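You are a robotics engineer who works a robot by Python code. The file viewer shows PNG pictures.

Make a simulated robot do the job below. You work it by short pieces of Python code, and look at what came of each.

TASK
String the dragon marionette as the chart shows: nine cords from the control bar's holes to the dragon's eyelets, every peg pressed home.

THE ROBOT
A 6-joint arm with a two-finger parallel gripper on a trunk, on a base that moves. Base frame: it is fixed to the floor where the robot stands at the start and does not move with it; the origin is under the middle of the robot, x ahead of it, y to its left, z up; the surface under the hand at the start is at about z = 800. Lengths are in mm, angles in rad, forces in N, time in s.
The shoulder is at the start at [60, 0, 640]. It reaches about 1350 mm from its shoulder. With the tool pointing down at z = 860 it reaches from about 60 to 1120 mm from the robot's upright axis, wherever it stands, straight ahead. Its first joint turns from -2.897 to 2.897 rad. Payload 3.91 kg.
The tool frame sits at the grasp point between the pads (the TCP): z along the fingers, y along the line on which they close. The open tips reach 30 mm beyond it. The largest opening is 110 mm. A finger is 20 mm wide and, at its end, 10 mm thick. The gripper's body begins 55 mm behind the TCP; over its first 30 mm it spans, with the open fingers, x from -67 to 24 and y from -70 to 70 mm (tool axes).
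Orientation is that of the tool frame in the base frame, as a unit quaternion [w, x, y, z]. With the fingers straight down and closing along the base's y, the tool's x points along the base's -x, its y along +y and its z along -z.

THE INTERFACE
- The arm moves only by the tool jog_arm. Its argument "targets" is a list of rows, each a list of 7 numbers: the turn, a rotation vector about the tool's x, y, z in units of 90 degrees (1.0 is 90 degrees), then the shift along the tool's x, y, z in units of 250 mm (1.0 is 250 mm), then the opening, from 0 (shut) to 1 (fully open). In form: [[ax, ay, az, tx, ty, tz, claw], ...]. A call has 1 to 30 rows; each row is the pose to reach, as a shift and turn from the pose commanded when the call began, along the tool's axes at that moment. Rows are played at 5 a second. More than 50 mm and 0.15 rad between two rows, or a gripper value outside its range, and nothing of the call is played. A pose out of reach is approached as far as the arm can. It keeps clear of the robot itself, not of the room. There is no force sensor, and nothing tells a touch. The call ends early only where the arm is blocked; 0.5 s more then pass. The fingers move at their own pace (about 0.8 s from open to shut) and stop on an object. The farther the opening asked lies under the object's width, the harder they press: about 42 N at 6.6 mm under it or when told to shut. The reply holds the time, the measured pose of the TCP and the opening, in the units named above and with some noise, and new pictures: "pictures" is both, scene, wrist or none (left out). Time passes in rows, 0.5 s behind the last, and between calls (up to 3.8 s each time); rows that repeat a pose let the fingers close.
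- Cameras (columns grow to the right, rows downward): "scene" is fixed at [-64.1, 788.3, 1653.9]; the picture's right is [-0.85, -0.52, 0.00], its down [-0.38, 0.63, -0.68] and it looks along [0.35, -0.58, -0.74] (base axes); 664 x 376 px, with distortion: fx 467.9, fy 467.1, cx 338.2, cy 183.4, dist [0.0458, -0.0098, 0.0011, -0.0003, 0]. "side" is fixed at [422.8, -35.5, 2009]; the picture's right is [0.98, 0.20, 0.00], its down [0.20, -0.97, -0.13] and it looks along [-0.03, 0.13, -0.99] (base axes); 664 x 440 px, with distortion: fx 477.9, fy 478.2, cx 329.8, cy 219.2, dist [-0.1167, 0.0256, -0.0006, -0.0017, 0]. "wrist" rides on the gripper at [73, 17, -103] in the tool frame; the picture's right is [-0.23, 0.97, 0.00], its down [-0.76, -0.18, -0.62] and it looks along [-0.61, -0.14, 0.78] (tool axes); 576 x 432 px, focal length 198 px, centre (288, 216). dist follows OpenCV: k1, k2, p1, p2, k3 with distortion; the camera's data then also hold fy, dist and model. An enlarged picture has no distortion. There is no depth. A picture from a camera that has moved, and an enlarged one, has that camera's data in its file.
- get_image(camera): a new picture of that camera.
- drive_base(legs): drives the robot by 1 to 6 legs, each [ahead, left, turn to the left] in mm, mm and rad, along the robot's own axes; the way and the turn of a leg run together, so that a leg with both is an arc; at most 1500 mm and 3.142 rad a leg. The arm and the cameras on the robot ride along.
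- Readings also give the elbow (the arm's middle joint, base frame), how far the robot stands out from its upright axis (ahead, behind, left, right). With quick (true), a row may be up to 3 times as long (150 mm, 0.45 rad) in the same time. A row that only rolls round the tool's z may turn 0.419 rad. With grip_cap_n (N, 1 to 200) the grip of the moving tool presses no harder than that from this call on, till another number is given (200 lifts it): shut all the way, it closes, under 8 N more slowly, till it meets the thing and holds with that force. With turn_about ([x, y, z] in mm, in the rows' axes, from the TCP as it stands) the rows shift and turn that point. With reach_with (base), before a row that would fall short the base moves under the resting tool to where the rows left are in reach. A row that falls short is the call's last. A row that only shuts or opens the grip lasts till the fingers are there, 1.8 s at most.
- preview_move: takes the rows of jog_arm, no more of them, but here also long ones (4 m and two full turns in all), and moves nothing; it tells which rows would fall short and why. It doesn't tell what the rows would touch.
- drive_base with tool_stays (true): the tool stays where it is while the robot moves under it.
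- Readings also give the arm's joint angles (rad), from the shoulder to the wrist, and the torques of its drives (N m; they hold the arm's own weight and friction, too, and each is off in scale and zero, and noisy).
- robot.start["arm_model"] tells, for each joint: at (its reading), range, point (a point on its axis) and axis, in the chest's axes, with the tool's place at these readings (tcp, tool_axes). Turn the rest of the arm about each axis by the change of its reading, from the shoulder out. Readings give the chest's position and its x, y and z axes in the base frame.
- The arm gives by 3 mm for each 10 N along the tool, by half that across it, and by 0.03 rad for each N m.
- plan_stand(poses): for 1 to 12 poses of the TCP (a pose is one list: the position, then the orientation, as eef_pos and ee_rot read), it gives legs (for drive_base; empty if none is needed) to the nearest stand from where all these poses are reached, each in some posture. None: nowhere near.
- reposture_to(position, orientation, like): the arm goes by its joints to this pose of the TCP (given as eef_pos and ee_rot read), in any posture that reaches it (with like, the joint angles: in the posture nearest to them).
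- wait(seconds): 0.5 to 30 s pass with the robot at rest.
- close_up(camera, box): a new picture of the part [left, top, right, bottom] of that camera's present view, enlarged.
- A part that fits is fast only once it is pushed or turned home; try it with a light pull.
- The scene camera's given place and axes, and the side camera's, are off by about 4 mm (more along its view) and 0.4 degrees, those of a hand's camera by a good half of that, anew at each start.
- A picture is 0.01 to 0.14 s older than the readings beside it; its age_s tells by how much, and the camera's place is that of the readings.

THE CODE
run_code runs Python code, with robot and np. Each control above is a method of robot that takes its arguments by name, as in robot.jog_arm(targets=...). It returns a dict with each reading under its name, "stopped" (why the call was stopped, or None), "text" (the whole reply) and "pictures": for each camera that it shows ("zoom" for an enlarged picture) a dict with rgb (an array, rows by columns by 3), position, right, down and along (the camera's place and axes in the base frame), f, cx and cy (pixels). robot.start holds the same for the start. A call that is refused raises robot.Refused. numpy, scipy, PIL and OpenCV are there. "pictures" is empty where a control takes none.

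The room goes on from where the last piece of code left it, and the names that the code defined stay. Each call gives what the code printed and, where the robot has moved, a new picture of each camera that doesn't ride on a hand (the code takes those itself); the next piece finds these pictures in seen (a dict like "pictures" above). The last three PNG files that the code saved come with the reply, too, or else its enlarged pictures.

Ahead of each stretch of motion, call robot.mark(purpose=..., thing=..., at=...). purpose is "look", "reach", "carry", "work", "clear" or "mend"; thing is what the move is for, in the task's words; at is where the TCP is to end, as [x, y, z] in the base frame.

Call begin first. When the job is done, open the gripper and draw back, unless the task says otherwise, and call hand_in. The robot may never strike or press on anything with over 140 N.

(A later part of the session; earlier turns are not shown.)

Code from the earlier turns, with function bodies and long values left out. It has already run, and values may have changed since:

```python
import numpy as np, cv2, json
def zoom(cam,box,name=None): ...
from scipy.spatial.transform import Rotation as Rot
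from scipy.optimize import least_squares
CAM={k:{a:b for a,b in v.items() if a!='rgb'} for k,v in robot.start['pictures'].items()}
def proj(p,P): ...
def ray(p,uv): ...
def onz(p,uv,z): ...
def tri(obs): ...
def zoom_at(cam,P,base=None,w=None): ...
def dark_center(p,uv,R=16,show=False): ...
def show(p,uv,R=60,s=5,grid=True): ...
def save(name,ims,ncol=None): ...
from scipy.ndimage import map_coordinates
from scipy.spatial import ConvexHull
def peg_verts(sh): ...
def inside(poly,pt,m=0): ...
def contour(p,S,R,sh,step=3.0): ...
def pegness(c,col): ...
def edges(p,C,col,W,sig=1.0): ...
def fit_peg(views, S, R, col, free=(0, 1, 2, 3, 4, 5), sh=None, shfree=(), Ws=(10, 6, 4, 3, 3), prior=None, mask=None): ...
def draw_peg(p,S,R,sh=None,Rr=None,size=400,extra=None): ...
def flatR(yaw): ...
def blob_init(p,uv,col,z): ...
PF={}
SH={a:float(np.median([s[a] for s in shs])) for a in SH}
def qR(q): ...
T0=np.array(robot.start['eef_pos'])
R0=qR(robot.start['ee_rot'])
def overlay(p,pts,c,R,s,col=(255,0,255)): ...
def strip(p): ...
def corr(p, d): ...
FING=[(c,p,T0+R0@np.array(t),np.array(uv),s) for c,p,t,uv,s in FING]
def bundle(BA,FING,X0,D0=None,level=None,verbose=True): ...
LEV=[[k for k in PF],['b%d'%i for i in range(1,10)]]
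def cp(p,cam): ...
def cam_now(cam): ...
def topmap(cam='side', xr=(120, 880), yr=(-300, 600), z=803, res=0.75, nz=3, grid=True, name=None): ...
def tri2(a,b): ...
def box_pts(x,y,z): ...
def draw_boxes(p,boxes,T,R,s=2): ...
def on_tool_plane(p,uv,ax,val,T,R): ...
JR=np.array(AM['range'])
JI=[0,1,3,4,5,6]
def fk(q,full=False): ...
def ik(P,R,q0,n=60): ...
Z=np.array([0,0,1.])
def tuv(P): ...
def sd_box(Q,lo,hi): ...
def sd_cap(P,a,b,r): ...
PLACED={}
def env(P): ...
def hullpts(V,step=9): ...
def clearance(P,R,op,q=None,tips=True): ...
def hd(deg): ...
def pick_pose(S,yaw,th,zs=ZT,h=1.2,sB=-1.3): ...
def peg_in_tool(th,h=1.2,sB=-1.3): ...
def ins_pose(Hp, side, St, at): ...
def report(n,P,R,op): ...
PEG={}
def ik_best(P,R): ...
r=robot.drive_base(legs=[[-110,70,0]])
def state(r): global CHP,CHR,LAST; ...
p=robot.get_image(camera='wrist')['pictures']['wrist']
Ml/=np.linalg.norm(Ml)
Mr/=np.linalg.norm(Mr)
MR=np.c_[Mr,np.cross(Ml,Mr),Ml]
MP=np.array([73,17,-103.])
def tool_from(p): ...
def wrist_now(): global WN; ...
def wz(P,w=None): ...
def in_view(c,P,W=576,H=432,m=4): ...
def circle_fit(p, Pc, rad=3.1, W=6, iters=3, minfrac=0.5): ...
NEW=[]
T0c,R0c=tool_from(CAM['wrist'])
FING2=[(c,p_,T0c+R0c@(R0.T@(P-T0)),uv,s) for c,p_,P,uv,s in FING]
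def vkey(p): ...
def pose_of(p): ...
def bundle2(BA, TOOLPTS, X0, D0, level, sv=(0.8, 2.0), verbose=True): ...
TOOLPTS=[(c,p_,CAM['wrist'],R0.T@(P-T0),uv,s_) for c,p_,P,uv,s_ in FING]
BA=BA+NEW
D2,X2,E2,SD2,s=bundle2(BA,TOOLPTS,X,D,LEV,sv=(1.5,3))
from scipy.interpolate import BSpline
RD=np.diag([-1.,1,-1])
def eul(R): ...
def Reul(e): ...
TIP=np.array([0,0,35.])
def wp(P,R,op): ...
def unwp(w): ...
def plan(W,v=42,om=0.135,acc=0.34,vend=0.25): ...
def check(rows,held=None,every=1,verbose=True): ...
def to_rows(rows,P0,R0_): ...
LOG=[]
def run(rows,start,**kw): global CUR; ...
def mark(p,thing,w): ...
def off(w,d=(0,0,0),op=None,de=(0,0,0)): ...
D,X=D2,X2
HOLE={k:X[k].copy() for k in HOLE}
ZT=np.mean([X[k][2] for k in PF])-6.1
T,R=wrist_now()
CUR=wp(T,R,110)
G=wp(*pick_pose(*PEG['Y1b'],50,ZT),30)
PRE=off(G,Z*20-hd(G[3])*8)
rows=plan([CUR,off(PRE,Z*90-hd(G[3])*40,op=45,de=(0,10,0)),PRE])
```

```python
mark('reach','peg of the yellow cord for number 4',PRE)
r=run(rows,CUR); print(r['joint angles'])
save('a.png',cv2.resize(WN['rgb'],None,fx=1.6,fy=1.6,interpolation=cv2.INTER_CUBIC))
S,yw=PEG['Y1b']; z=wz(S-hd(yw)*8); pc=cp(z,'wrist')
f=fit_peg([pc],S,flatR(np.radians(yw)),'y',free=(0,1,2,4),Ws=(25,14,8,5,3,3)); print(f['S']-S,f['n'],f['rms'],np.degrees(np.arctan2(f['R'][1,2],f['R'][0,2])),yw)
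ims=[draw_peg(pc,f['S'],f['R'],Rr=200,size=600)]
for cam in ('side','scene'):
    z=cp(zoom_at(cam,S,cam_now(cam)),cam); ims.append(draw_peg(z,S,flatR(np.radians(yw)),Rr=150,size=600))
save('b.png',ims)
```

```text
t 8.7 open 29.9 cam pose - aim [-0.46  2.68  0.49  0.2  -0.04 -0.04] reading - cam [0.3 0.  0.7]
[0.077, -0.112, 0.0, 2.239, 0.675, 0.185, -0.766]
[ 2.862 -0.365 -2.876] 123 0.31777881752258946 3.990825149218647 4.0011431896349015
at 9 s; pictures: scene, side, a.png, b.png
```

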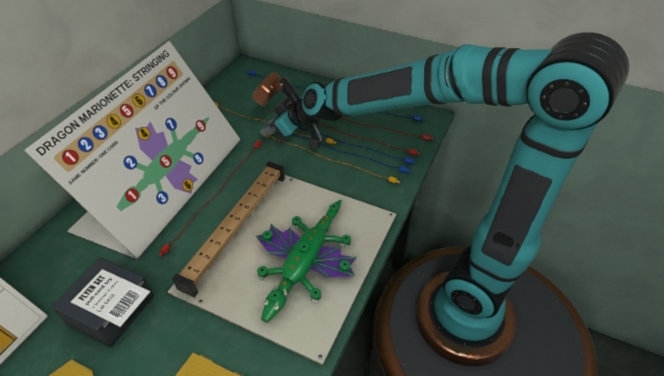

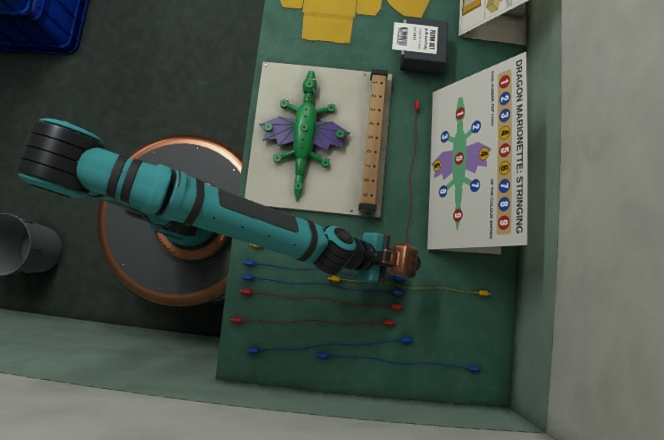

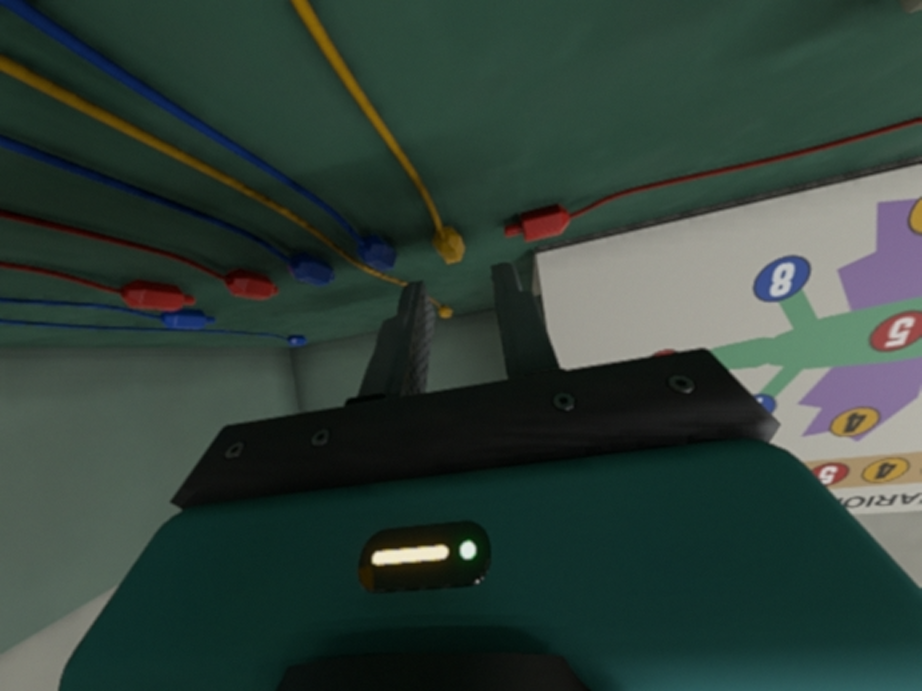

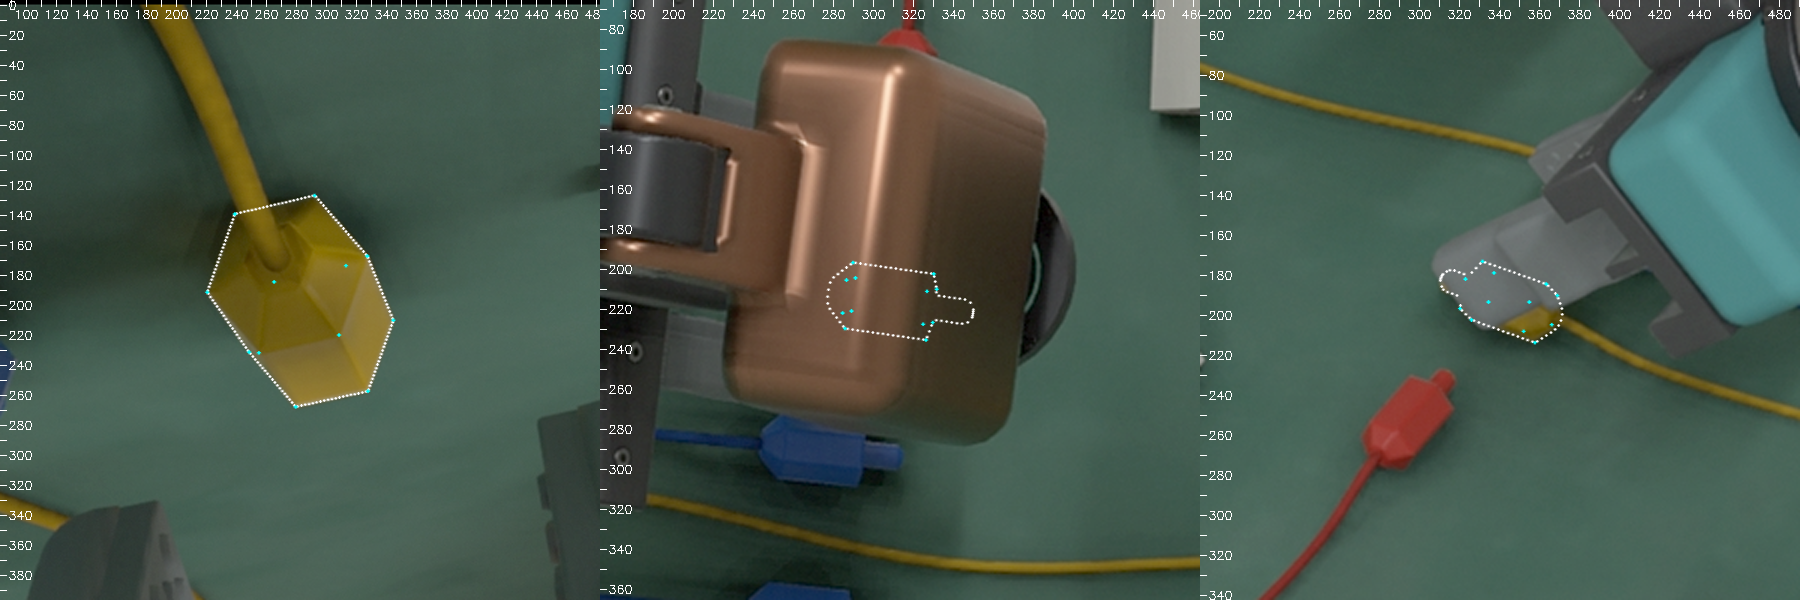

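```python
NEW=[]; ims=[]
for k in ('Y1b','B1b','B2b','R1b','R2b','R3b','B3b','Y2b','B4b'):
    S,yw=PEG[k]; S=S+[2.5,-0.3,-2.7]; z=wz(S-hd(yw)*6); pc=cp(z,'wrist')
    f=fit_peg([pc],S,flatR(np.radians(yw)),k[0].lower(),free=(0,1,2),Ws=(16,10,6,4,3),prior=lambda S2,R2,S=S:(S2-S)/2.0)
    print(k,f['S']-PEG[k][0],f['n'],round(f['rms'],2)); NEW.append(('wrist',strip(z),k,proj(pc,f['S']-f['R'][:,2]*6),0.6)); ims.append(draw_peg(pc,f['S'],f['R'],size=260))
save('a.png',ims,5)
T,R=tool_from(WN); ims=[]; FZ={}
pts=np.array([[x,sy*y,z] for x in (-10,10) for y in (14.95,) for z in (30,) for sy in(-1,1)])@R.T+T
c=T+R@[10,0,30]; z=wz(c); pc=cp(z,'wrist'); FZ['w']=z; ims.append(overlay(pc,pts,proj(pc,c),210,2.2)); print(proj(pc,pts))
save('b.png',ims)
```

```text
Y1b [ 2.807 -0.357 -2.859] 121 0.26
B1b [ 5.158 -1.604 -3.862] 81 0.6
B2b [ 7.249 -3.72  -4.564] 80 0.91
R1b [ 4.648 -3.34  -3.271] 144 0.4
R2b [ 3.77  -3.746 -3.01 ] 211 0.35
R3b [ 3.678  0.369 -3.275] 208 0.29
B3b [ 5.621 -5.373 -3.169] 121 0.4
Y2b [ 7.212 -1.135 -2.62 ] 49 0.11
B4b [12.512 -7.709 -3.119] 60 0.51
[[214.367 375.744]
 [438.066 332.105]
 [170.094 241.315]
 [411.774 189.932]]
at 9 s; pictures: a.png, b.png
```

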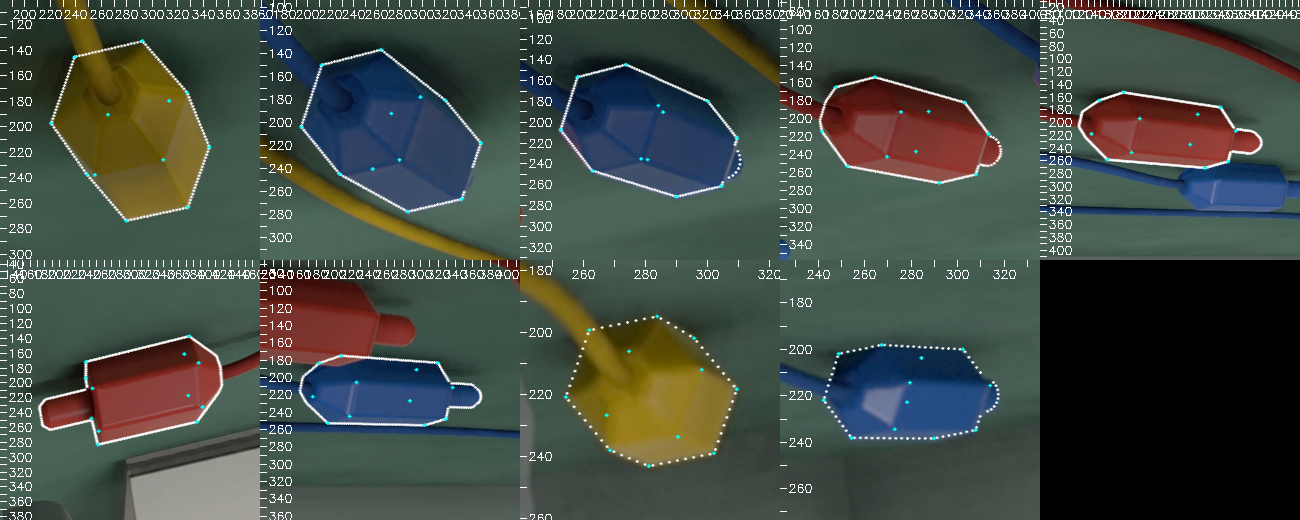

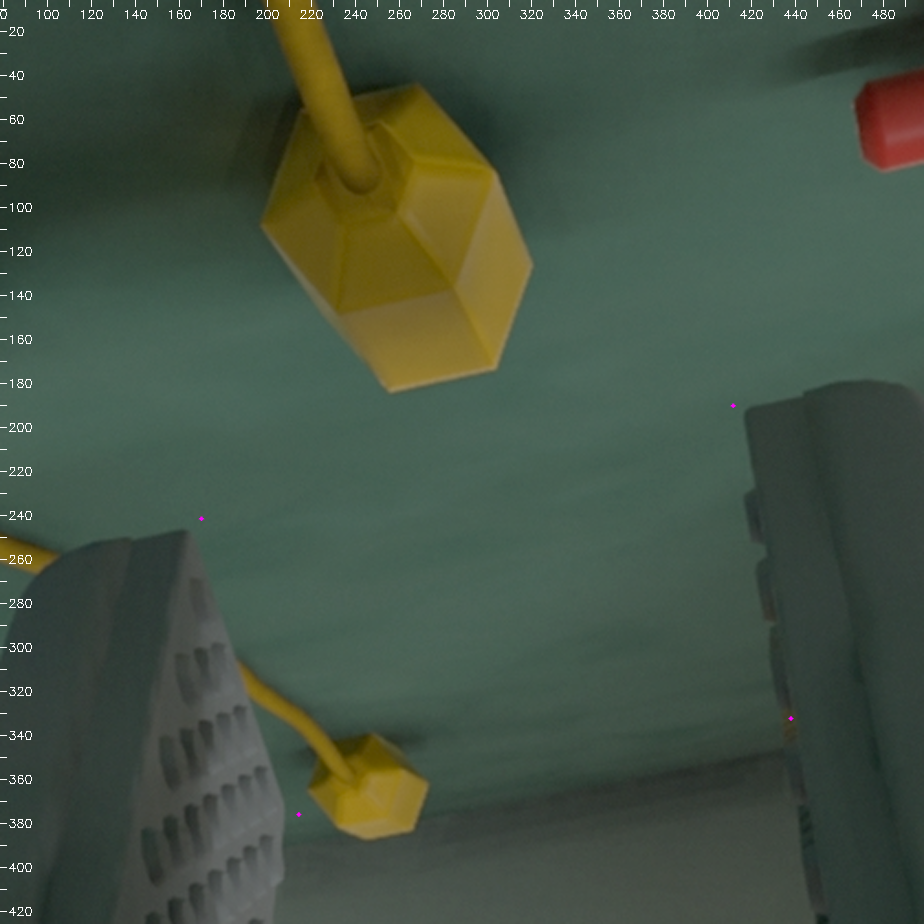

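```python
TOOLPTS=[(c,p_,v,np.array([np.sign(t[0])*9.8,np.sign(t[1])*55.7,29.8]),uv,s_) for c,p_,v,t,uv,s_ in TOOLPTS]
TOOLPTS+=[('wrist',strip(FZ['w']),strip(WN),np.array([9.8,-15.7,29.8]),(164,246.5),1.5),('wrist',strip(FZ['w']),strip(WN),np.array([9.8,15.7,29.8]),(417,191),1.5)]
BA=BA+NEW
D2,X2,E2,SD2,s=bundle2(BA,TOOLPTS,X,D,LEV,sv=(1.2,2.5))
print(s.obs[-18:].ravel())
for k in ('Y1b','b1','b9','d4','d6'): print(k,X2[k],SD2[k])
```

```text
rms 0.44251776284587985
scene [ 3.184  1.237  1.434 11.65   8.448  2.748] [1.961 1.206 2.862 0.696 1.421 1.492]
side [ 3.172  1.955  1.473  0.991  4.016 -3.569] [2.256 1.719 2.726 1.354 1.896 1.889]
wrist [-0.254  1.589 -0.469 -2.055  1.053 -2.018] [0.288 0.25  0.244 1.525 1.728 1.276]
view [-0.29  -0.373 -1.06   0.326  0.659 -1.59 ]
view [-0.132  1.047  0.617 -0.028 -1.379  0.5  ]
view [ 0.386 -0.395  0.557  1.161  0.965  0.557]
[-0.402  0.074  0.065  0.367  0.12   0.468  0.186 -0.381 -0.263 -0.213  0.168 -0.196  0.125 -0.026 -0.049 -0.213  0.058  0.063 -0.038  0.01   0.273  1.711
 -0.241 -2.006 -0.289  0.94  -0.226 -0.413  0.497 -0.179 -0.053 -0.138  1.111 -1.049 -0.537  0.339]
Y1b [610.794  45.354 806.29 ] [0.861 0.772 1.027]
b1 [456.44  489.121 848.218] [1.014 1.227 0.949]
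b9 [487.986 194.976 848.205] [0.74  0.754 0.941]
d4 [379.401 336.097 840.042] [0.876 0.967 0.974]
d6 [196.607 316.454 839.891] [1.111 1.1   1.002]
at 9 s; pictures: none, as the robot has not moved
```

```python
D,X,E=D2,X2,E2
HOLE={k:X[k].copy() for k in HOLE}; ZT=np.mean([X[k][2] for k in PF])-6.1; print(ZT)
for k in PEG: PEG[k]=(X[k]+hd(PEG[k][1])*6,PEG[k][1])
b1u=tuv(HOLE['b1']); b9u=tuv(HOLE['b9'])
S,yw=PEG['Y1b']; e=E[vkey(WN)]; Sv=S-e[:3]
def yaw_of(R): return float(np.degrees(np.arctan2(R[1,2],R[0,2])))
z=wz(S-hd(yw)*8); pc=cp(z,'wrist')
f=fit_peg([pc],Sv,flatR(np.radians(yw)),'y',free=(0,1,2,4),Ws=(14,8,5,3,3),prior=lambda S2,R2:(S2-Sv)/1.0); print(f['S']-Sv,f['S'],f['n'],f['rms'],yaw_of(f['R']))
G=wp(*pick_pose(f['S'],yaw_of(f['R']),50,f['S'][2]-6.1,h=1.4),30)
rows=plan([CUR,off(G,Z*7),G],v=14); print(G-CUR,len(rows))
rows=np.vstack([rows,off(G,op=0)])
mark('reach','peg of the yellow cord for number 4',G)
r=run(rows,CUR)
T,R=tool_from(WN); z=wz(T+R@[0,0,36]); pc=cp(z,'wrist')
save('a.png',[draw_peg(pc,f['S'],f['R'],Rr=200,size=700),draw_peg(cp(zoom_at('scene',S,cam_now('scene')),'scene'),S,f['R'],Rr=100,size=700)])
```

```text
800.171957111176
[ 1.175 -0.101 -0.363] [617.568  46.066 805.371] 123 0.2792165750188207 3.952497592639124
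[  9.388  -2.342 -22.703  -0.254   0.036   0.042  -0.   ] 4
t 10.5 open 12.3 cam pose - aim [-0.14 -0.37  0.9  -0.24  0.14  0.09] reading - cam [-0.3 -1.3  1.2]
at 10 s; pictures: scene, side, a.png
```

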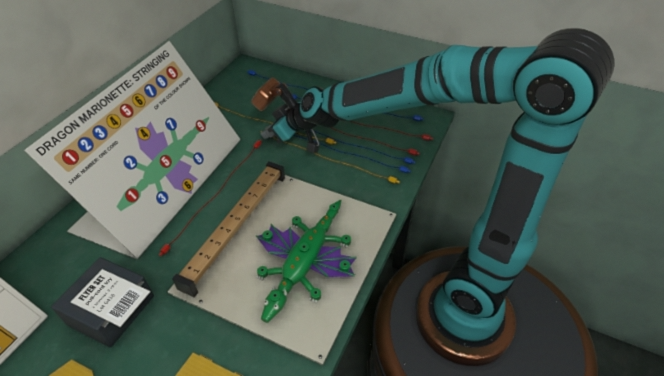

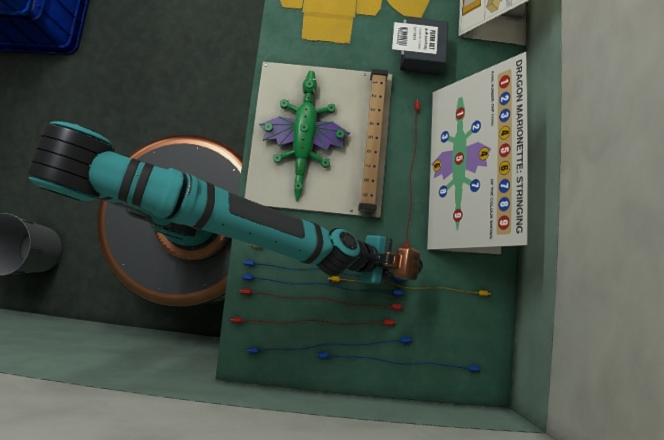

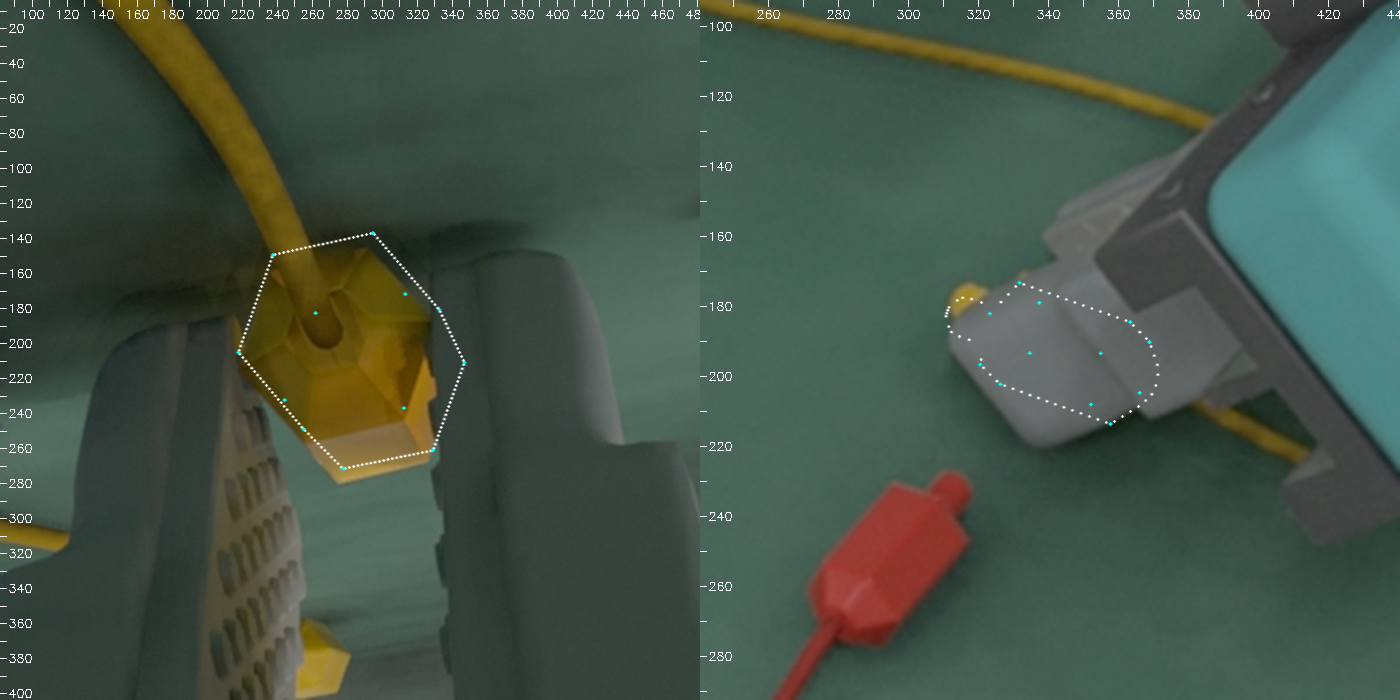

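```python
def in_hand(col,St,Rt,views=(),free=(0,1,2,3,4,5),Ws=(10,6,4,3,3),op=13.5,sig=(0.8,2.0)):
    # peg pose in the tool frame from the wrist view
    T,R=tool_from(WN); z=wz(T+R@(St-Rt[:,2]*8)); pc=cp(z,'wrist')
    fing=[proj(pc,T+box_pts((-10.3,10.3),(op/2-0.6,op/2+12),(-30,30.3))@R.T)]
    fing=[q[ConvexHull(q).vertices] for q in fing]
    def mask(p,C):
        if p is not pc: return np.ones(len(C),bool)
        return np.array([not inside(fing[0],c,4) for c in C[:,5:7]])
    def prior(S2,R2):
        s=R.T@(S2-T); a=R.T@R2[:,2]; c=s-a*13
        return np.r_[c[1]/0.25,a[1]/0.006,(s-St)@Rt[:,2]/sig[0]*2,np.cross(a,Rt[:,2])[1]/np.radians(sig[1])]
    f=fit_peg([pc]+list(views),T+R@St,R@Rt,col,free=free,Ws=Ws,prior=prior,mask=mask)
    f['St']=R.T@(f['S']-T); f['Rt']=R.T@f['R']; f['pc']=pc; f['tilt']=np.degrees(np.arctan2(-f['Rt'][0,2],f['Rt'][2,2]))
    return f
Pg,Rg=unwp(G); St0=Rg.T@(f['S']-Pg); Rt0=Rg.T@f['R']
h=in_hand('y',St0,Rt0); print(St0,h['St'],h['tilt'],h['Rt'][:,2],h['n'],h['rms'])
save('a.png',draw_peg(h['pc'],h['S'],h['R'],Rr=120,size=700))
I=wp(*ins_pose(HOLE['d4'],-84,h['St'],h['Rt'][:,2]),0); PRE=off(I,Z*15); print(I)
G0=off(CUR,op=0)
W=[G0,off(G0,Z*70-hd(G0[3])*25,de=(0,6,0)),np.r_[470,170,950,-45,5,0,0],off(PRE,Z*60),PRE]
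rows=plan(W,v=34); check(rows)
```

```text
[-2.7   -0.    37.823] [-3.084 -0.391 38.241] 40.69119628917505 [-0.652 -0.017  0.758] 73 0.16739661409513157
[379.684 336.36  844.517 -81.992  40.684   1.309   0.   ]
rows 20 lim 0.33 dq 0.37 q6 0.18 end q [-0.24 -0.17  2.18  0.78  1.16  1.34] [(12.0, 'tip', 'table', 0), (26.5, 'finger', 'table', 0), (31.8, 'block', 'bar', 19), (35.4, 'cam', 'table', 0)]
at 10 s; pictures: a.png
```

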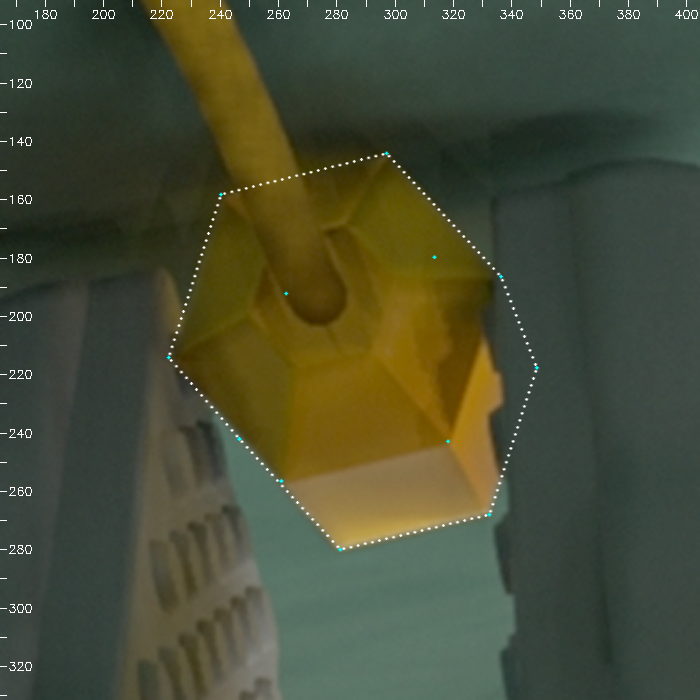

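```python
mark('carry','yellow cord to eyelet 4',PRE)
r=run(rows,G0)
save('a.png',cv2.resize(WN['rgb'],None,fx=1.6,fy=1.6,interpolation=cv2.INTER_CUBIC))
h2=in_hand('y',h['St'],h['Rt']); print(h2['St'],h2['tilt'],h2['Rt'][:,2],h2['n'],h2['rms'])
ims=[draw_peg(h2['pc'],h2['S'],h2['R'],Rr=200,size=600,extra=HOLE['d4'])]
for cam in ('side','scene'):
    z=cp(zoom_at(cam,h2['S'],cam_now(cam)),cam); ims.append(draw_peg(z,h2['S'],h2['R'],Rr=70,size=600,extra=HOLE['d4']))
save('b.png',ims)
```

```text
t 14.9 open 12.3 cam pose - aim [-0.14 -1.63 -1.24  0.28  0.    0.11] reading - cam [-0.3 -0.1  0.2]
[-3.779 -0.297 39.51 ] 40.99772576460638 [-0.656  0.001  0.755] 64 0.26582249136705205
at 15 s; pictures: scene, side, a.png, b.png
```

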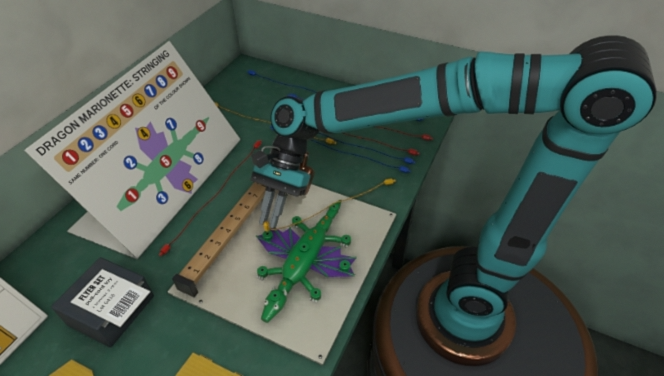

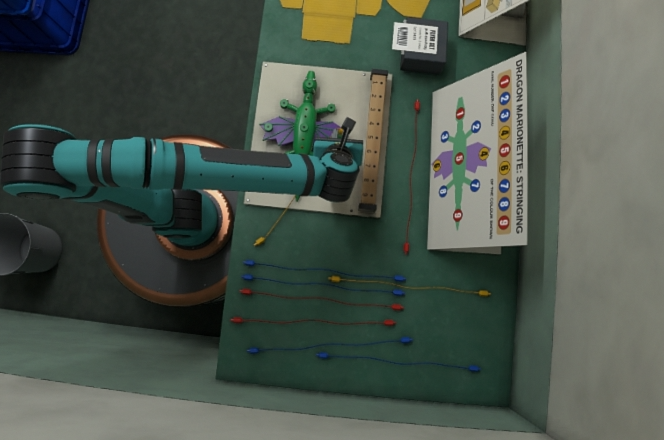

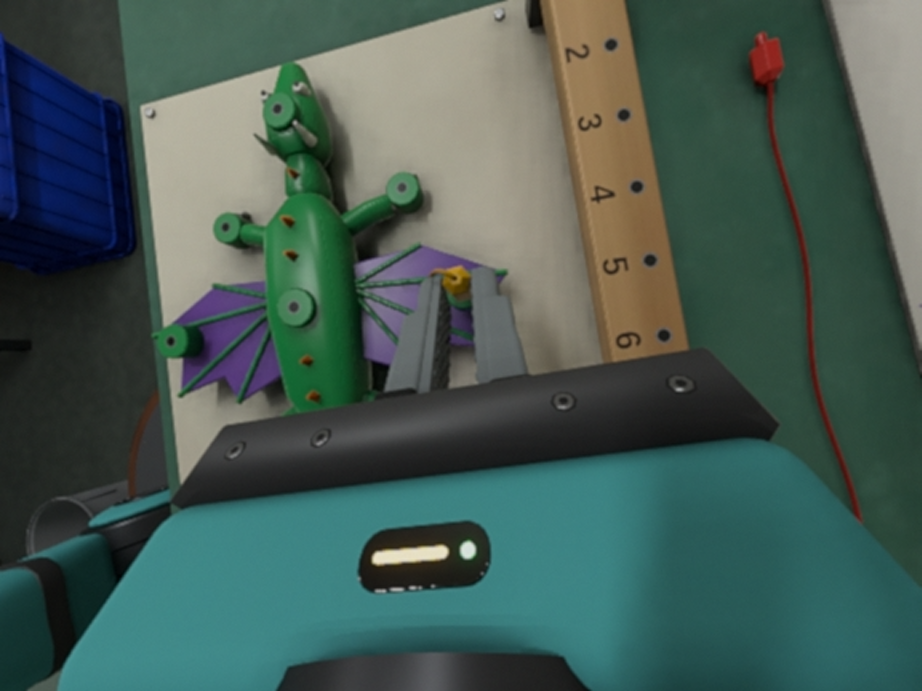

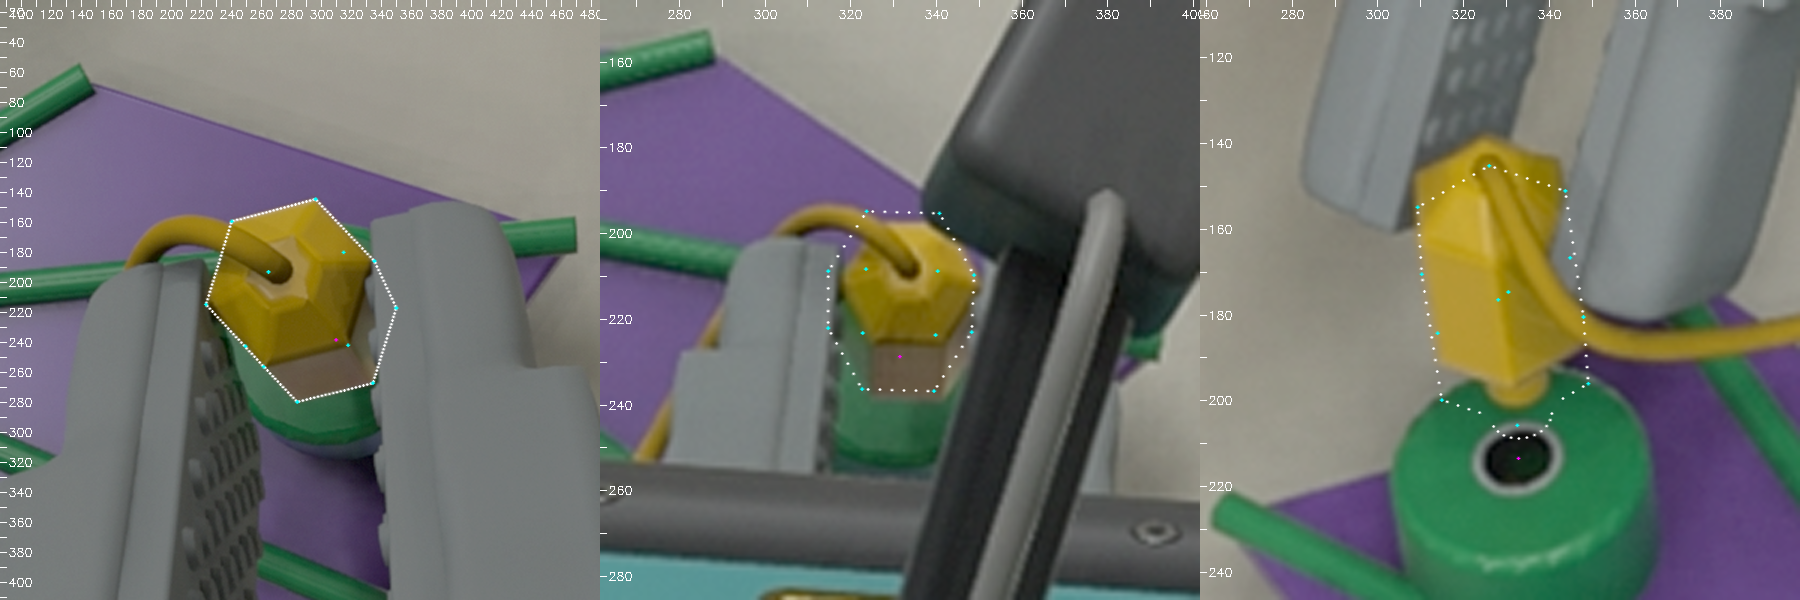

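```python
def ring_fit(p,Pc,search=2.5):
    # match the hole pattern (dark disc, light ring) over a grid, then refine on the edge
    g=cv2.GaussianBlur(p['rgb'].astype(np.float32),(0,0),0.6); gm=g.min(2)
    an=np.linspace(0,2*np.pi,24,endpoint=False); ring=np.c_[np.cos(an),np.sin(an),0*an]
    ds=np.arange(-search,search+.01,0.2); Dg=np.array([[a,b,0] for a in ds for b in ds])
    def samp(r_,im):
        q=proj(p,Pc+Dg[:,None,:]+ring[None]*r_); return map_coordinates(im,[q[...,1],q[...,0]],order=1,mode='nearest')
    gx=g.max(2)
    sc_=np.clip(samp(3.4,gm)-samp(2.4,gm),-10,30).mean(1)+0.5*np.clip(samp(3.4,gx)-samp(2.4,gx),-10,30).mean(1)
    k=np.argmax(sc_); P=Pc+Dg[k]
    if sc_[k]<15: return None
    s_=p['f']/((P-p['position'])@p['along'])
    f=circle_fit(p,P,rad=3.0,W=max(3,0.7*s_),minfrac=0.55)
    if f is None or not 2.7<f[2]<3.3 or f[3]>0.6: return None
    return f
def see_holes(skip=(),search=3.0,pics=None):
    c=cp(WN,'wrist'); T,R=tool_from(WN); out=[]
    body=proj(c,T+box_pts((-24,24),(-60,60),(-85,-55))@R.T); body=body[ConvexHull(body).vertices]
    for k in HOLE:
        if k in skip or k in PLACED or not in_view(c,HOLE[k],m=7) or inside(body,proj(c,HOLE[k]),3): continue
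        z=wz(HOLE[k]); pc=cp(z,'wrist'); f=ring_fit(pc,HOLE[k],search)
        if pics is not None: pics.append(overlay(pc,HOLE[k] if f is None else f[1],proj(pc,HOLE[k]),60,1.5,(255,0,0) if f is None else (0,255,0)))
        if f is not None: out.append(('wrist',strip(z),k,f[0],0.35)); 
    return out
def view_fix(p,e):
    T,R=tool_from(p); dR=Rot.from_rotvec(e[3:]*1e-3).as_matrix(); q=dict(p)
    q['position']=T+e[:3]+dR@(p['position']-T)
    for a in ('right','down','along'): q[a]=dR@p[a]
    return q
def solve_view(obs,PTS=None):
    PTS=PTS or HOLE
    def res(e): return np.concatenate([e/np.array([1,1,1,2.5,2.5,2.5])]+[(proj(cp(view_fix(o[1],e),'wrist'),PTS[o[2]])-o[3])/0.7 for o in obs])
    s=least_squares(res,np.zeros(6),loss='soft_l1',f_scale=1.5)
    return s.x,np.sqrt(np.diag(np.linalg.inv(s.jac.T@s.jac))),s.fun[6:]*0.7
pics=[]; NEW=see_holes(skip=('d4',),pics=pics); save('a.png',pics,6); print([o[2] for o in NEW])
print(solve_view(NEW))
# holes 9 and the peg R3a, too
S,yw=PEG['R3a']; z=wz(S-hd(yw)*6); pc=cp(z,'wrist'); f=fit_peg([pc],S,flatR(np.radians(yw)),'r',free=(0,1,4)); print(f['S']-S,f['rms'])
NEW.append(('wrist',strip(z),'R3a',proj(pc,f['S']-f['R'][:,2]*6),0.5))
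BA=BA+NEW
D2,X2,E2,SD2,s=bundle2(BA,TOOLPTS,X,D,LEV,sv=(1.0,2.5))
print(s.obs[-9-len(NEW):-9].ravel())
for k in ('Y1b','b1','b9','d4','d6'): print(k,X2[k],SD2[k])
```

```text
['b2', 'b3', 'b4', 'b5', 'b6', 'd1', 'd2', 'd3', 'd5', 'd6']
(array([ 0.868, -0.963,  0.201,  0.577, -2.417, -0.552]), array([0.103, 0.057, 0.104, 0.84 , 0.732, 0.413]), array([ 0.099,  0.03 ,  0.14 ,  0.098, -0.071,  0.172,  0.068,  0.011, -0.118, -0.213,  0.138, -0.149,  0.014, -0.384,  0.236, -0.058, -0.813, -0.056,  0.291,
        0.681]))
[-1.811  0.431  0.   ] 0.5823386879758188
rms 0.4346439873175028
scene [ 3.956  1.537  0.022 11.52   8.02   2.423] [1.563 0.984 2.419 0.666 1.206 1.202]
side [ 3.913  2.243  0.308  1.367  3.158 -4.075] [1.897 1.511 2.396 1.204 1.573 1.532]
wrist [-0.357  1.669 -0.509 -1.615  1.74  -2.187] [0.239 0.22  0.236 1.309 1.408 1.222]
view [-0.38  -0.148 -1.05  -0.063  0.648 -1.555]
view [-0.326  1.275  0.697 -0.352 -1.14   0.542]
view [ 0.214 -0.213  0.226  1.288  0.708  0.39 ]
view [ 0.479 -0.599  0.135  0.38  -1.287 -0.174]
[-0.089 -0.008  0.05   0.091 -0.129  0.125  0.047 -0.026 -0.068 -0.254  0.074 -0.074  0.069 -0.206  0.133 -0.166 -0.207  0.063  0.024  0.412  0.284  0.116]
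Y1b [610.753  45.53  805.916] [0.701 0.628 0.78 ]
b1 [455.989 489.756 847.992] [0.731 0.926 0.714]
b9 [487.735 195.242 847.949] [0.541 0.546 0.707]
d4 [378.936 336.502 839.792] [0.628 0.696 0.741]
d6 [195.894 316.828 839.744] [0.847 0.791 0.752]
at 15 s; pictures: a.png
```

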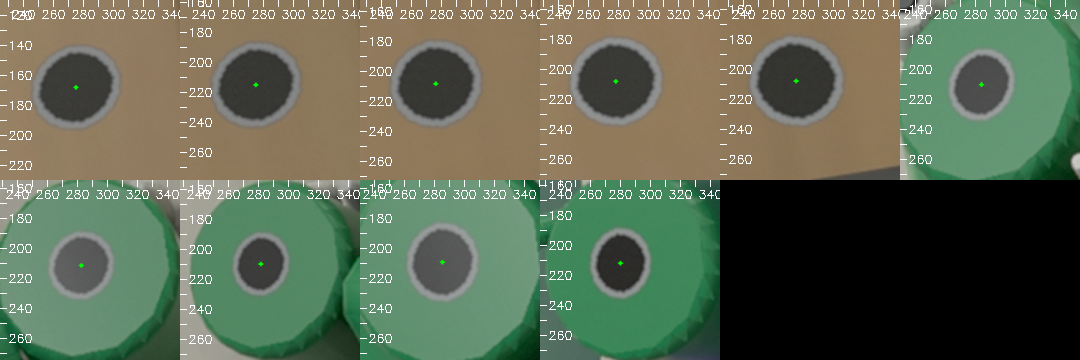

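```python
def adopt():
    global D,X,E,HOLE,ZT,b1u,b9u
    D,X,E=D2,X2,E2
    HOLE={k:X[k].copy() for k in HOLE}; ZT=np.mean([X[k][2] for k in PF])-6.1
    for k in PF: PEG[k]=(X[k]+hd(PEG[k][1])*6,PEG[k][1])
    b1u=tuv(HOLE['b1']); b9u=tuv(HOLE['b9'])
adopt(); print(ZT)
def locate(skip=(),extra=()):
    # exact pose of the hand from the holes in the wrist view
    global EV,CUR
    obs=see_holes(skip); pts=dict(HOLE)
    EV,sd_,res_=solve_view(obs,pts) if obs else (np.zeros(6),np.ones(6),np.zeros(1))
    T,R=tool_from(view_fix(WN,EV)); CUR=wp(T,R,CUR[6])
    print('holes',[o[2] for o in obs],'e',np.round(EV,1),'sd',np.round(sd_[:3],2),'res %.2f'%abs(res_).max())
    return obs
def hidden(p,pts,T,R,op,skipfing=False):
    # which world points does the gripper hide from this camera
    o=R.T@(p['position']-T); Q=(pts-T)@R; hid=np.zeros(len(pts),bool)
    bx=[((-24,-61,-100),(24,61,-55)),((56,2,-128),(101,38,-88)),((-114,-34,-103),(-60,34,-38)),((-45,-45,-260),(45,45,-100))]
    for s_ in (1,-1):
        a,b=sorted((s_*op/2,s_*(op/2+10.5))); bx.append(((-10.5,a,-55),(10.5,b,30.5)))
        a,b=sorted((s_*op/2,s_*(op/2+15.5))); bx.append(((-10.5,a,-55),(10.5,b,9)))
    d=o-Q; L=np.linalg.norm(d,axis=1,keepdims=True); d=d/L
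    for n,(lo,hi) in enumerate(bx):
        if np.all(o>np.array(lo)-3) and np.all(o<np.array(hi)+3): continue
        t1=(np.array(lo)-Q)/d; t2=(np.array(hi)-Q)/d; tn=np.minimum(t1,t2).max(1); tf=np.maximum(t1,t2).min(1)
        hid|=(tf>np.maximum(tn,0.8))&(tn<L[:,0])
    return hid
def in_hand(col,St,Rt,cams=('scene','side'),Ws=(10,6,4,3,3),op=12.6,sig=(1.5,2.5),below=None,name='b.png',hole=None):
    T,R=tool_from(view_fix(WN,EV)); S0=T+R@St
    views=[cp(view_fix(wz(S0-R@Rt[:,2]*8),EV),'wrist')]+[cp(zoom_at(c,S0,cam_now(c)),c) for c in cams]
    V=peg_verts(SH)
    def mask(p,C):
        P=S0+(V[C[:,0].astype(int)]*(1-C[:,2:3])+V[C[:,1].astype(int)]*C[:,2:3])@(R@Rt).T
        n3=C[:,3:4]*p['right']+C[:,4:5]*p['down']
        ok=~hidden(p,P-n3*0.5,T,R,op+0.8)
        if below is not None: ok&=P[:,2]>below+0.3
        return ok
    def prior(S2,R2):
        s=R.T@(S2-T); a=R.T@R2[:,2]; c=s-a*13
        return np.r_[c[1]/0.25,a[1]/0.006,(s-St)@Rt[:,2]/sig[0],np.cross(a,Rt[:,2])[1]/np.radians(sig[1])]
    f=fit_peg(views,S0,R@Rt,col,Ws=Ws,prior=prior,mask=mask,sh=SHC[col])
    f['St']=R.T@(f['S']-T); f['Rt']=R.T@f['R']; f['tilt']=np.degrees(np.arctan2(-f['Rt'][0,2],f['Rt'][2,2])); f['views']=views
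    a=f['R'][:,2]; f['tip']=f['S']+a*SH['Lp']
    print('in hand',np.round(f['St'],2),'tilt %.1f'%f['tilt'],'ay %.3f'%f['Rt'][1,2],'n',[len(d[1]) for d in f['data']],'rms %.2f'%f['rms'])
    if hole: print('shoulder-hole',np.round(f['S']-HOLE[hole],2),'tip-hole',np.round(f['tip']-HOLE[hole],2),'lean deg',np.round(np.degrees(a[:2]),1))
    if name: save(name,[draw_peg(p,f['S'],f['R'],Rr=130 if i==0 else 55,size=460,extra=HOLE[hole] if hole else None) for i,p in enumerate(views)])
    return f
SHC={c:dict(SH) for c in 'ryb'}
obs=locate(('d4',))
h2=in_hand('y',St0+Rt0[:,2]*-1,Rt0,hole='d4')
```

```text
799.7978079360246
holes ['b2', 'b3', 'b4', 'b5', 'b6', 'd1', 'd2', 'd3', 'd5', 'd6'] e [ 0.5 -0.6  0.1  0.4 -1.2 -0.1] sd [0.09 0.06 0.09] res 0.11
in hand [-3.46 -0.1  37.98] tilt 42.2 ay 0.002 n [70, 45, 12] rms 0.52
shoulder-hole [ 1.22 -3.03 14.1 ] tip-hole [ 1.44 -3.24  5.16] lean deg [ 1.4 -1.4]
at 15 s; pictures: b.png
```

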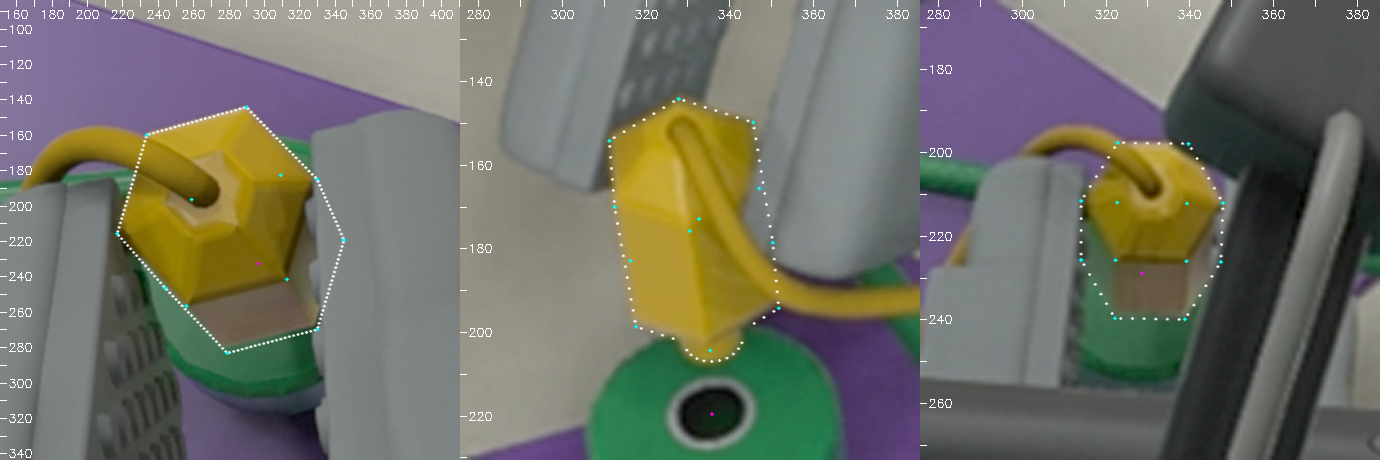

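```python
SH=dict(R=6.93,Lb=17.0,Lc=4.0,Rc=2.92,rp=2.55,Lp=8.85,ch=1.2); SHC={c:dict(SH) for c in 'ryb'}; ZT=799.9
h2=in_hand('y',h2['St'],h2['Rt'],hole='d4',Ws=(5,3,3,2))
I=wp(*ins_pose(HOLE['d4'],-84,h2['St'],h2['Rt'][:,2]),0); print(I-CUR)
P,R=unwp(I); print('finger corner above shoulder',(P+R@[-10,0,30])[2]-HOLE['d4'][2])
```

```text
in hand [-2.88 -0.13 37.81] tilt 41.2 ay -0.000 n [69, 46, 12] rms 0.30
shoulder-hole [ 1.13 -2.71 14.61] tip-hole [ 1.31 -2.76  5.76] lean deg [ 1.2 -0.3]
[ -1.036   2.683 -14.605  -2.32    0.474  -1.501   0.   ]
finger corner above shoulder 1.1935999245012
at 15 s; pictures: b.png
```

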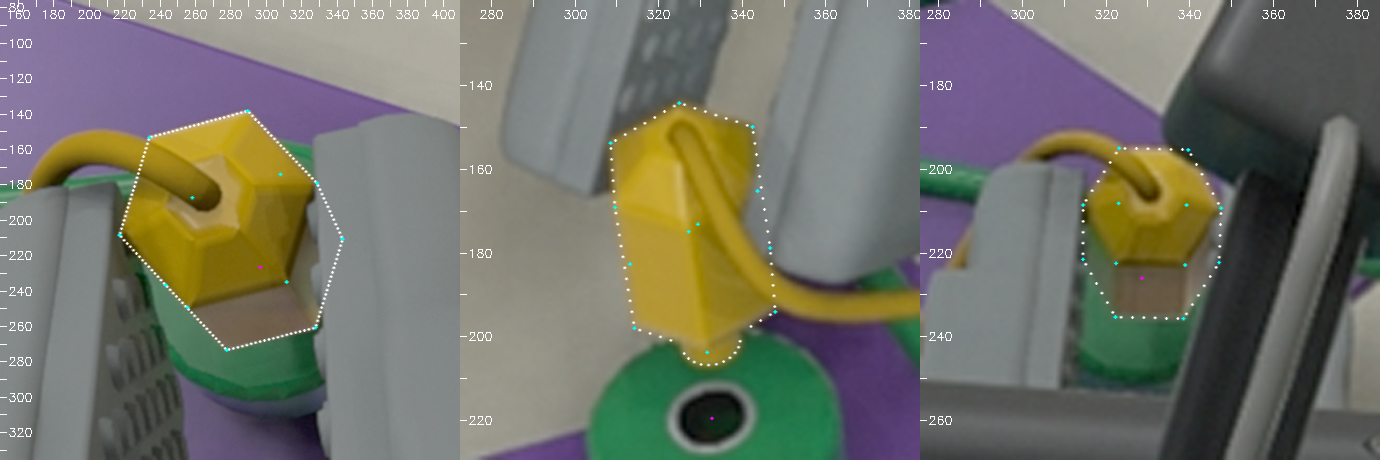

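```python
def ins_wp(hole,h,side=None):
    w=wp(*ins_pose(HOLE[hole],CUR[3] if side is None else side,h['St'],h['Rt'][:,2]),0)
    if side is None: w=wp(*ins_pose(HOLE[hole],2*CUR[3]-w[3],h['St'],h['Rt'][:,2]),0)
    return w
I=ins_wp('d4',h2); A=off(I,Z*10.4); print(A-CUR)
mark('carry','yellow cord to eyelet 4',A)
r=run(np.array([(CUR+A)/2,A]),CUR)
obs=locate(('d4',)); print('pose - aim',CUR-A)
h3=in_hand('y',h2['St'],h2['Rt'],hole='d4',Ws=(5,3,3,2)); print(r['joint torques'])
```

```text
[-1.05   2.686 -4.205 -0.     0.474 -1.501  0.   ]
t 16.1 open 12.3 cam pose - aim [-0.51  1.32  0.28 -0.31 -0.06 -0.29] reading - cam [ 0.   0.  -0.8]
holes ['b2', 'b3', 'b4', 'b5', 'd1', 'd2', 'd3', 'd5', 'd6'] e [-0.2 -0.   0.5 -0.6 -0.1  0.1] sd [0.1  0.06 0.1 ] res 0.12
pose - aim [-0.676  1.286  0.732 -0.298 -0.098 -0.289  0.   ]
in hand [-2.86 -0.12 37.87] tilt 40.9 ay 0.001 n [70, 46, 13] rms 0.25
shoulder-hole [-0.69  1.33 11.1 ] tip-hole [-0.72  1.36  2.25] lean deg [-0.2  0.2]
[0.68, -13.27, -0.32, -18.81, 0.75, 0.46, -0.11]
at 16 s; pictures: scene, side, b.png
```

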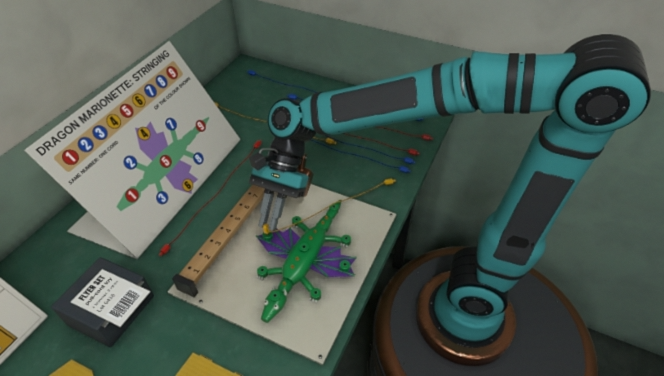

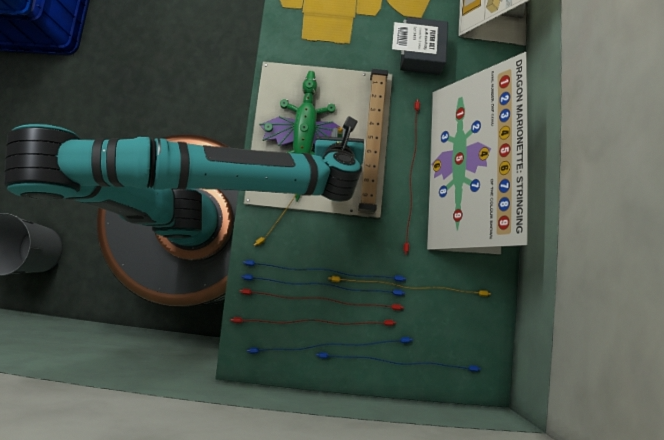

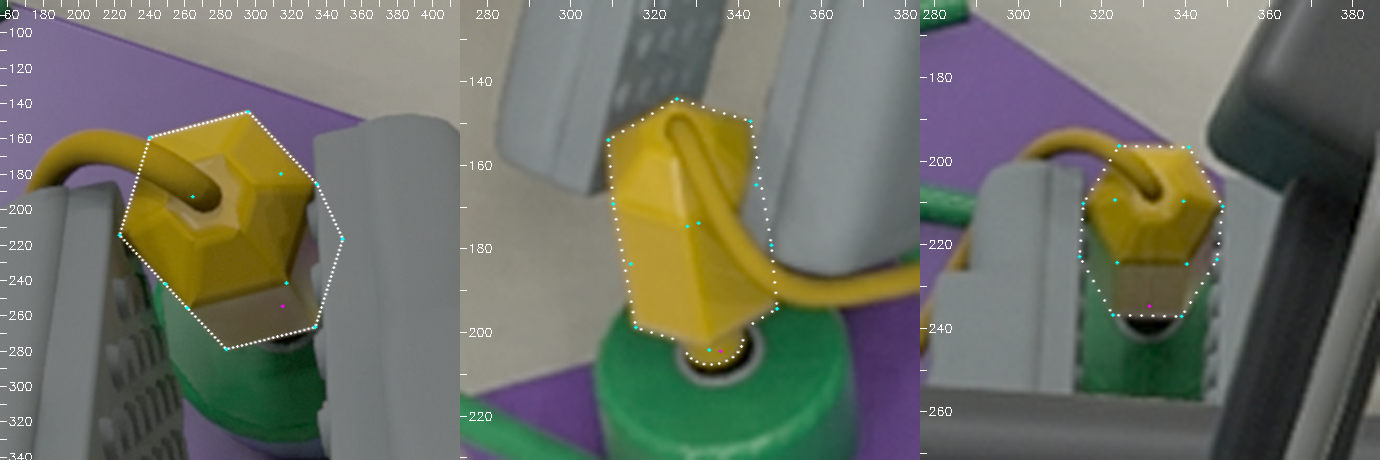

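```python
c_before=CUR.copy()
r=robot.wait(seconds=1.0); state(r); wrist_now(); obs=locate(('d4',)); print('drift',CUR-c_before,r['joint angles'],LOG[-1][1]['joint angles'])
def M_(w): P,R=unwp(w); M=np.eye(4); M[:3,:3]=R; M[:3,3]=P; return M
def W_(M,op=0): return wp(M[:3,3],M[:3,:3],op)
v1=[b[1] for b in BA if b[0]=='wrist' and abs(b[1]['position'][0]-403)<1][0]
camw=lambda p,e=np.zeros(6):wp(*tool_from(view_fix(p,e)),0)
starts=[camw(v1),camw(LOG[0][2]),camw(LOG[1][2]),camw(LOG[2][2],E[vkey(LOG[2][2])])]
acts=[camw(LOG[0][2],E[vkey(LOG[0][2])]),camw(LOG[1][2]),camw(LOG[2][2],E[vkey(LOG[2][2])]),c_before]
M=M_(camw(v1,E[vkey(v1)])); print(W_(M))
for s_,l,a in zip(starts,LOG,acts):
    M=M@np.linalg.inv(M_(s_))@M_(l[0]); print(np.round(a-W_(M),2), np.round(np.array(l[1]['eef_pos'])-unwp(a)[0],1))
CMD=W_(M)
```

```text
holes ['b2', 'b3', 'b4', 'b5', 'd1', 'd2', 'd3', 'd5', 'd6'] e [-0.2 -0.1  0.4 -0.5 -0.1  0.1] sd [0.1  0.06 0.1 ] res 0.11
drift [ 0.037 -0.097 -0.061  0.006 -0.005  0.008  0.   ] [-0.243, -0.164, 0.0, 2.183, 0.787, 1.178, 1.333] [-0.243, -0.164, 0.0, 2.183, 0.787, 1.178, 1.333]
[ 475.632  176.236 1032.669   -0.078   -0.045   -0.015    0.   ]
[-0.28  1.25 -0.19  0.08  0.06  0.12  0.  ] [0.1 0.2 0.5]
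[-0.62  1.08  0.5  -0.1   0.17  0.09  0.  ] [-0.3 -1.3  1.2]
[ 0.08 -1.05  0.35  0.16  0.08 -0.01  0.  ] [-0.8  0.5  0.1]
[-0.61  0.24  1.09 -0.14 -0.01 -0.3   0.  ] [ 0.2  0.  -1.2]
at 17 s; pictures: scene, side, 261_zoom.png, 262_zoom.png, 263_zoom.png
```

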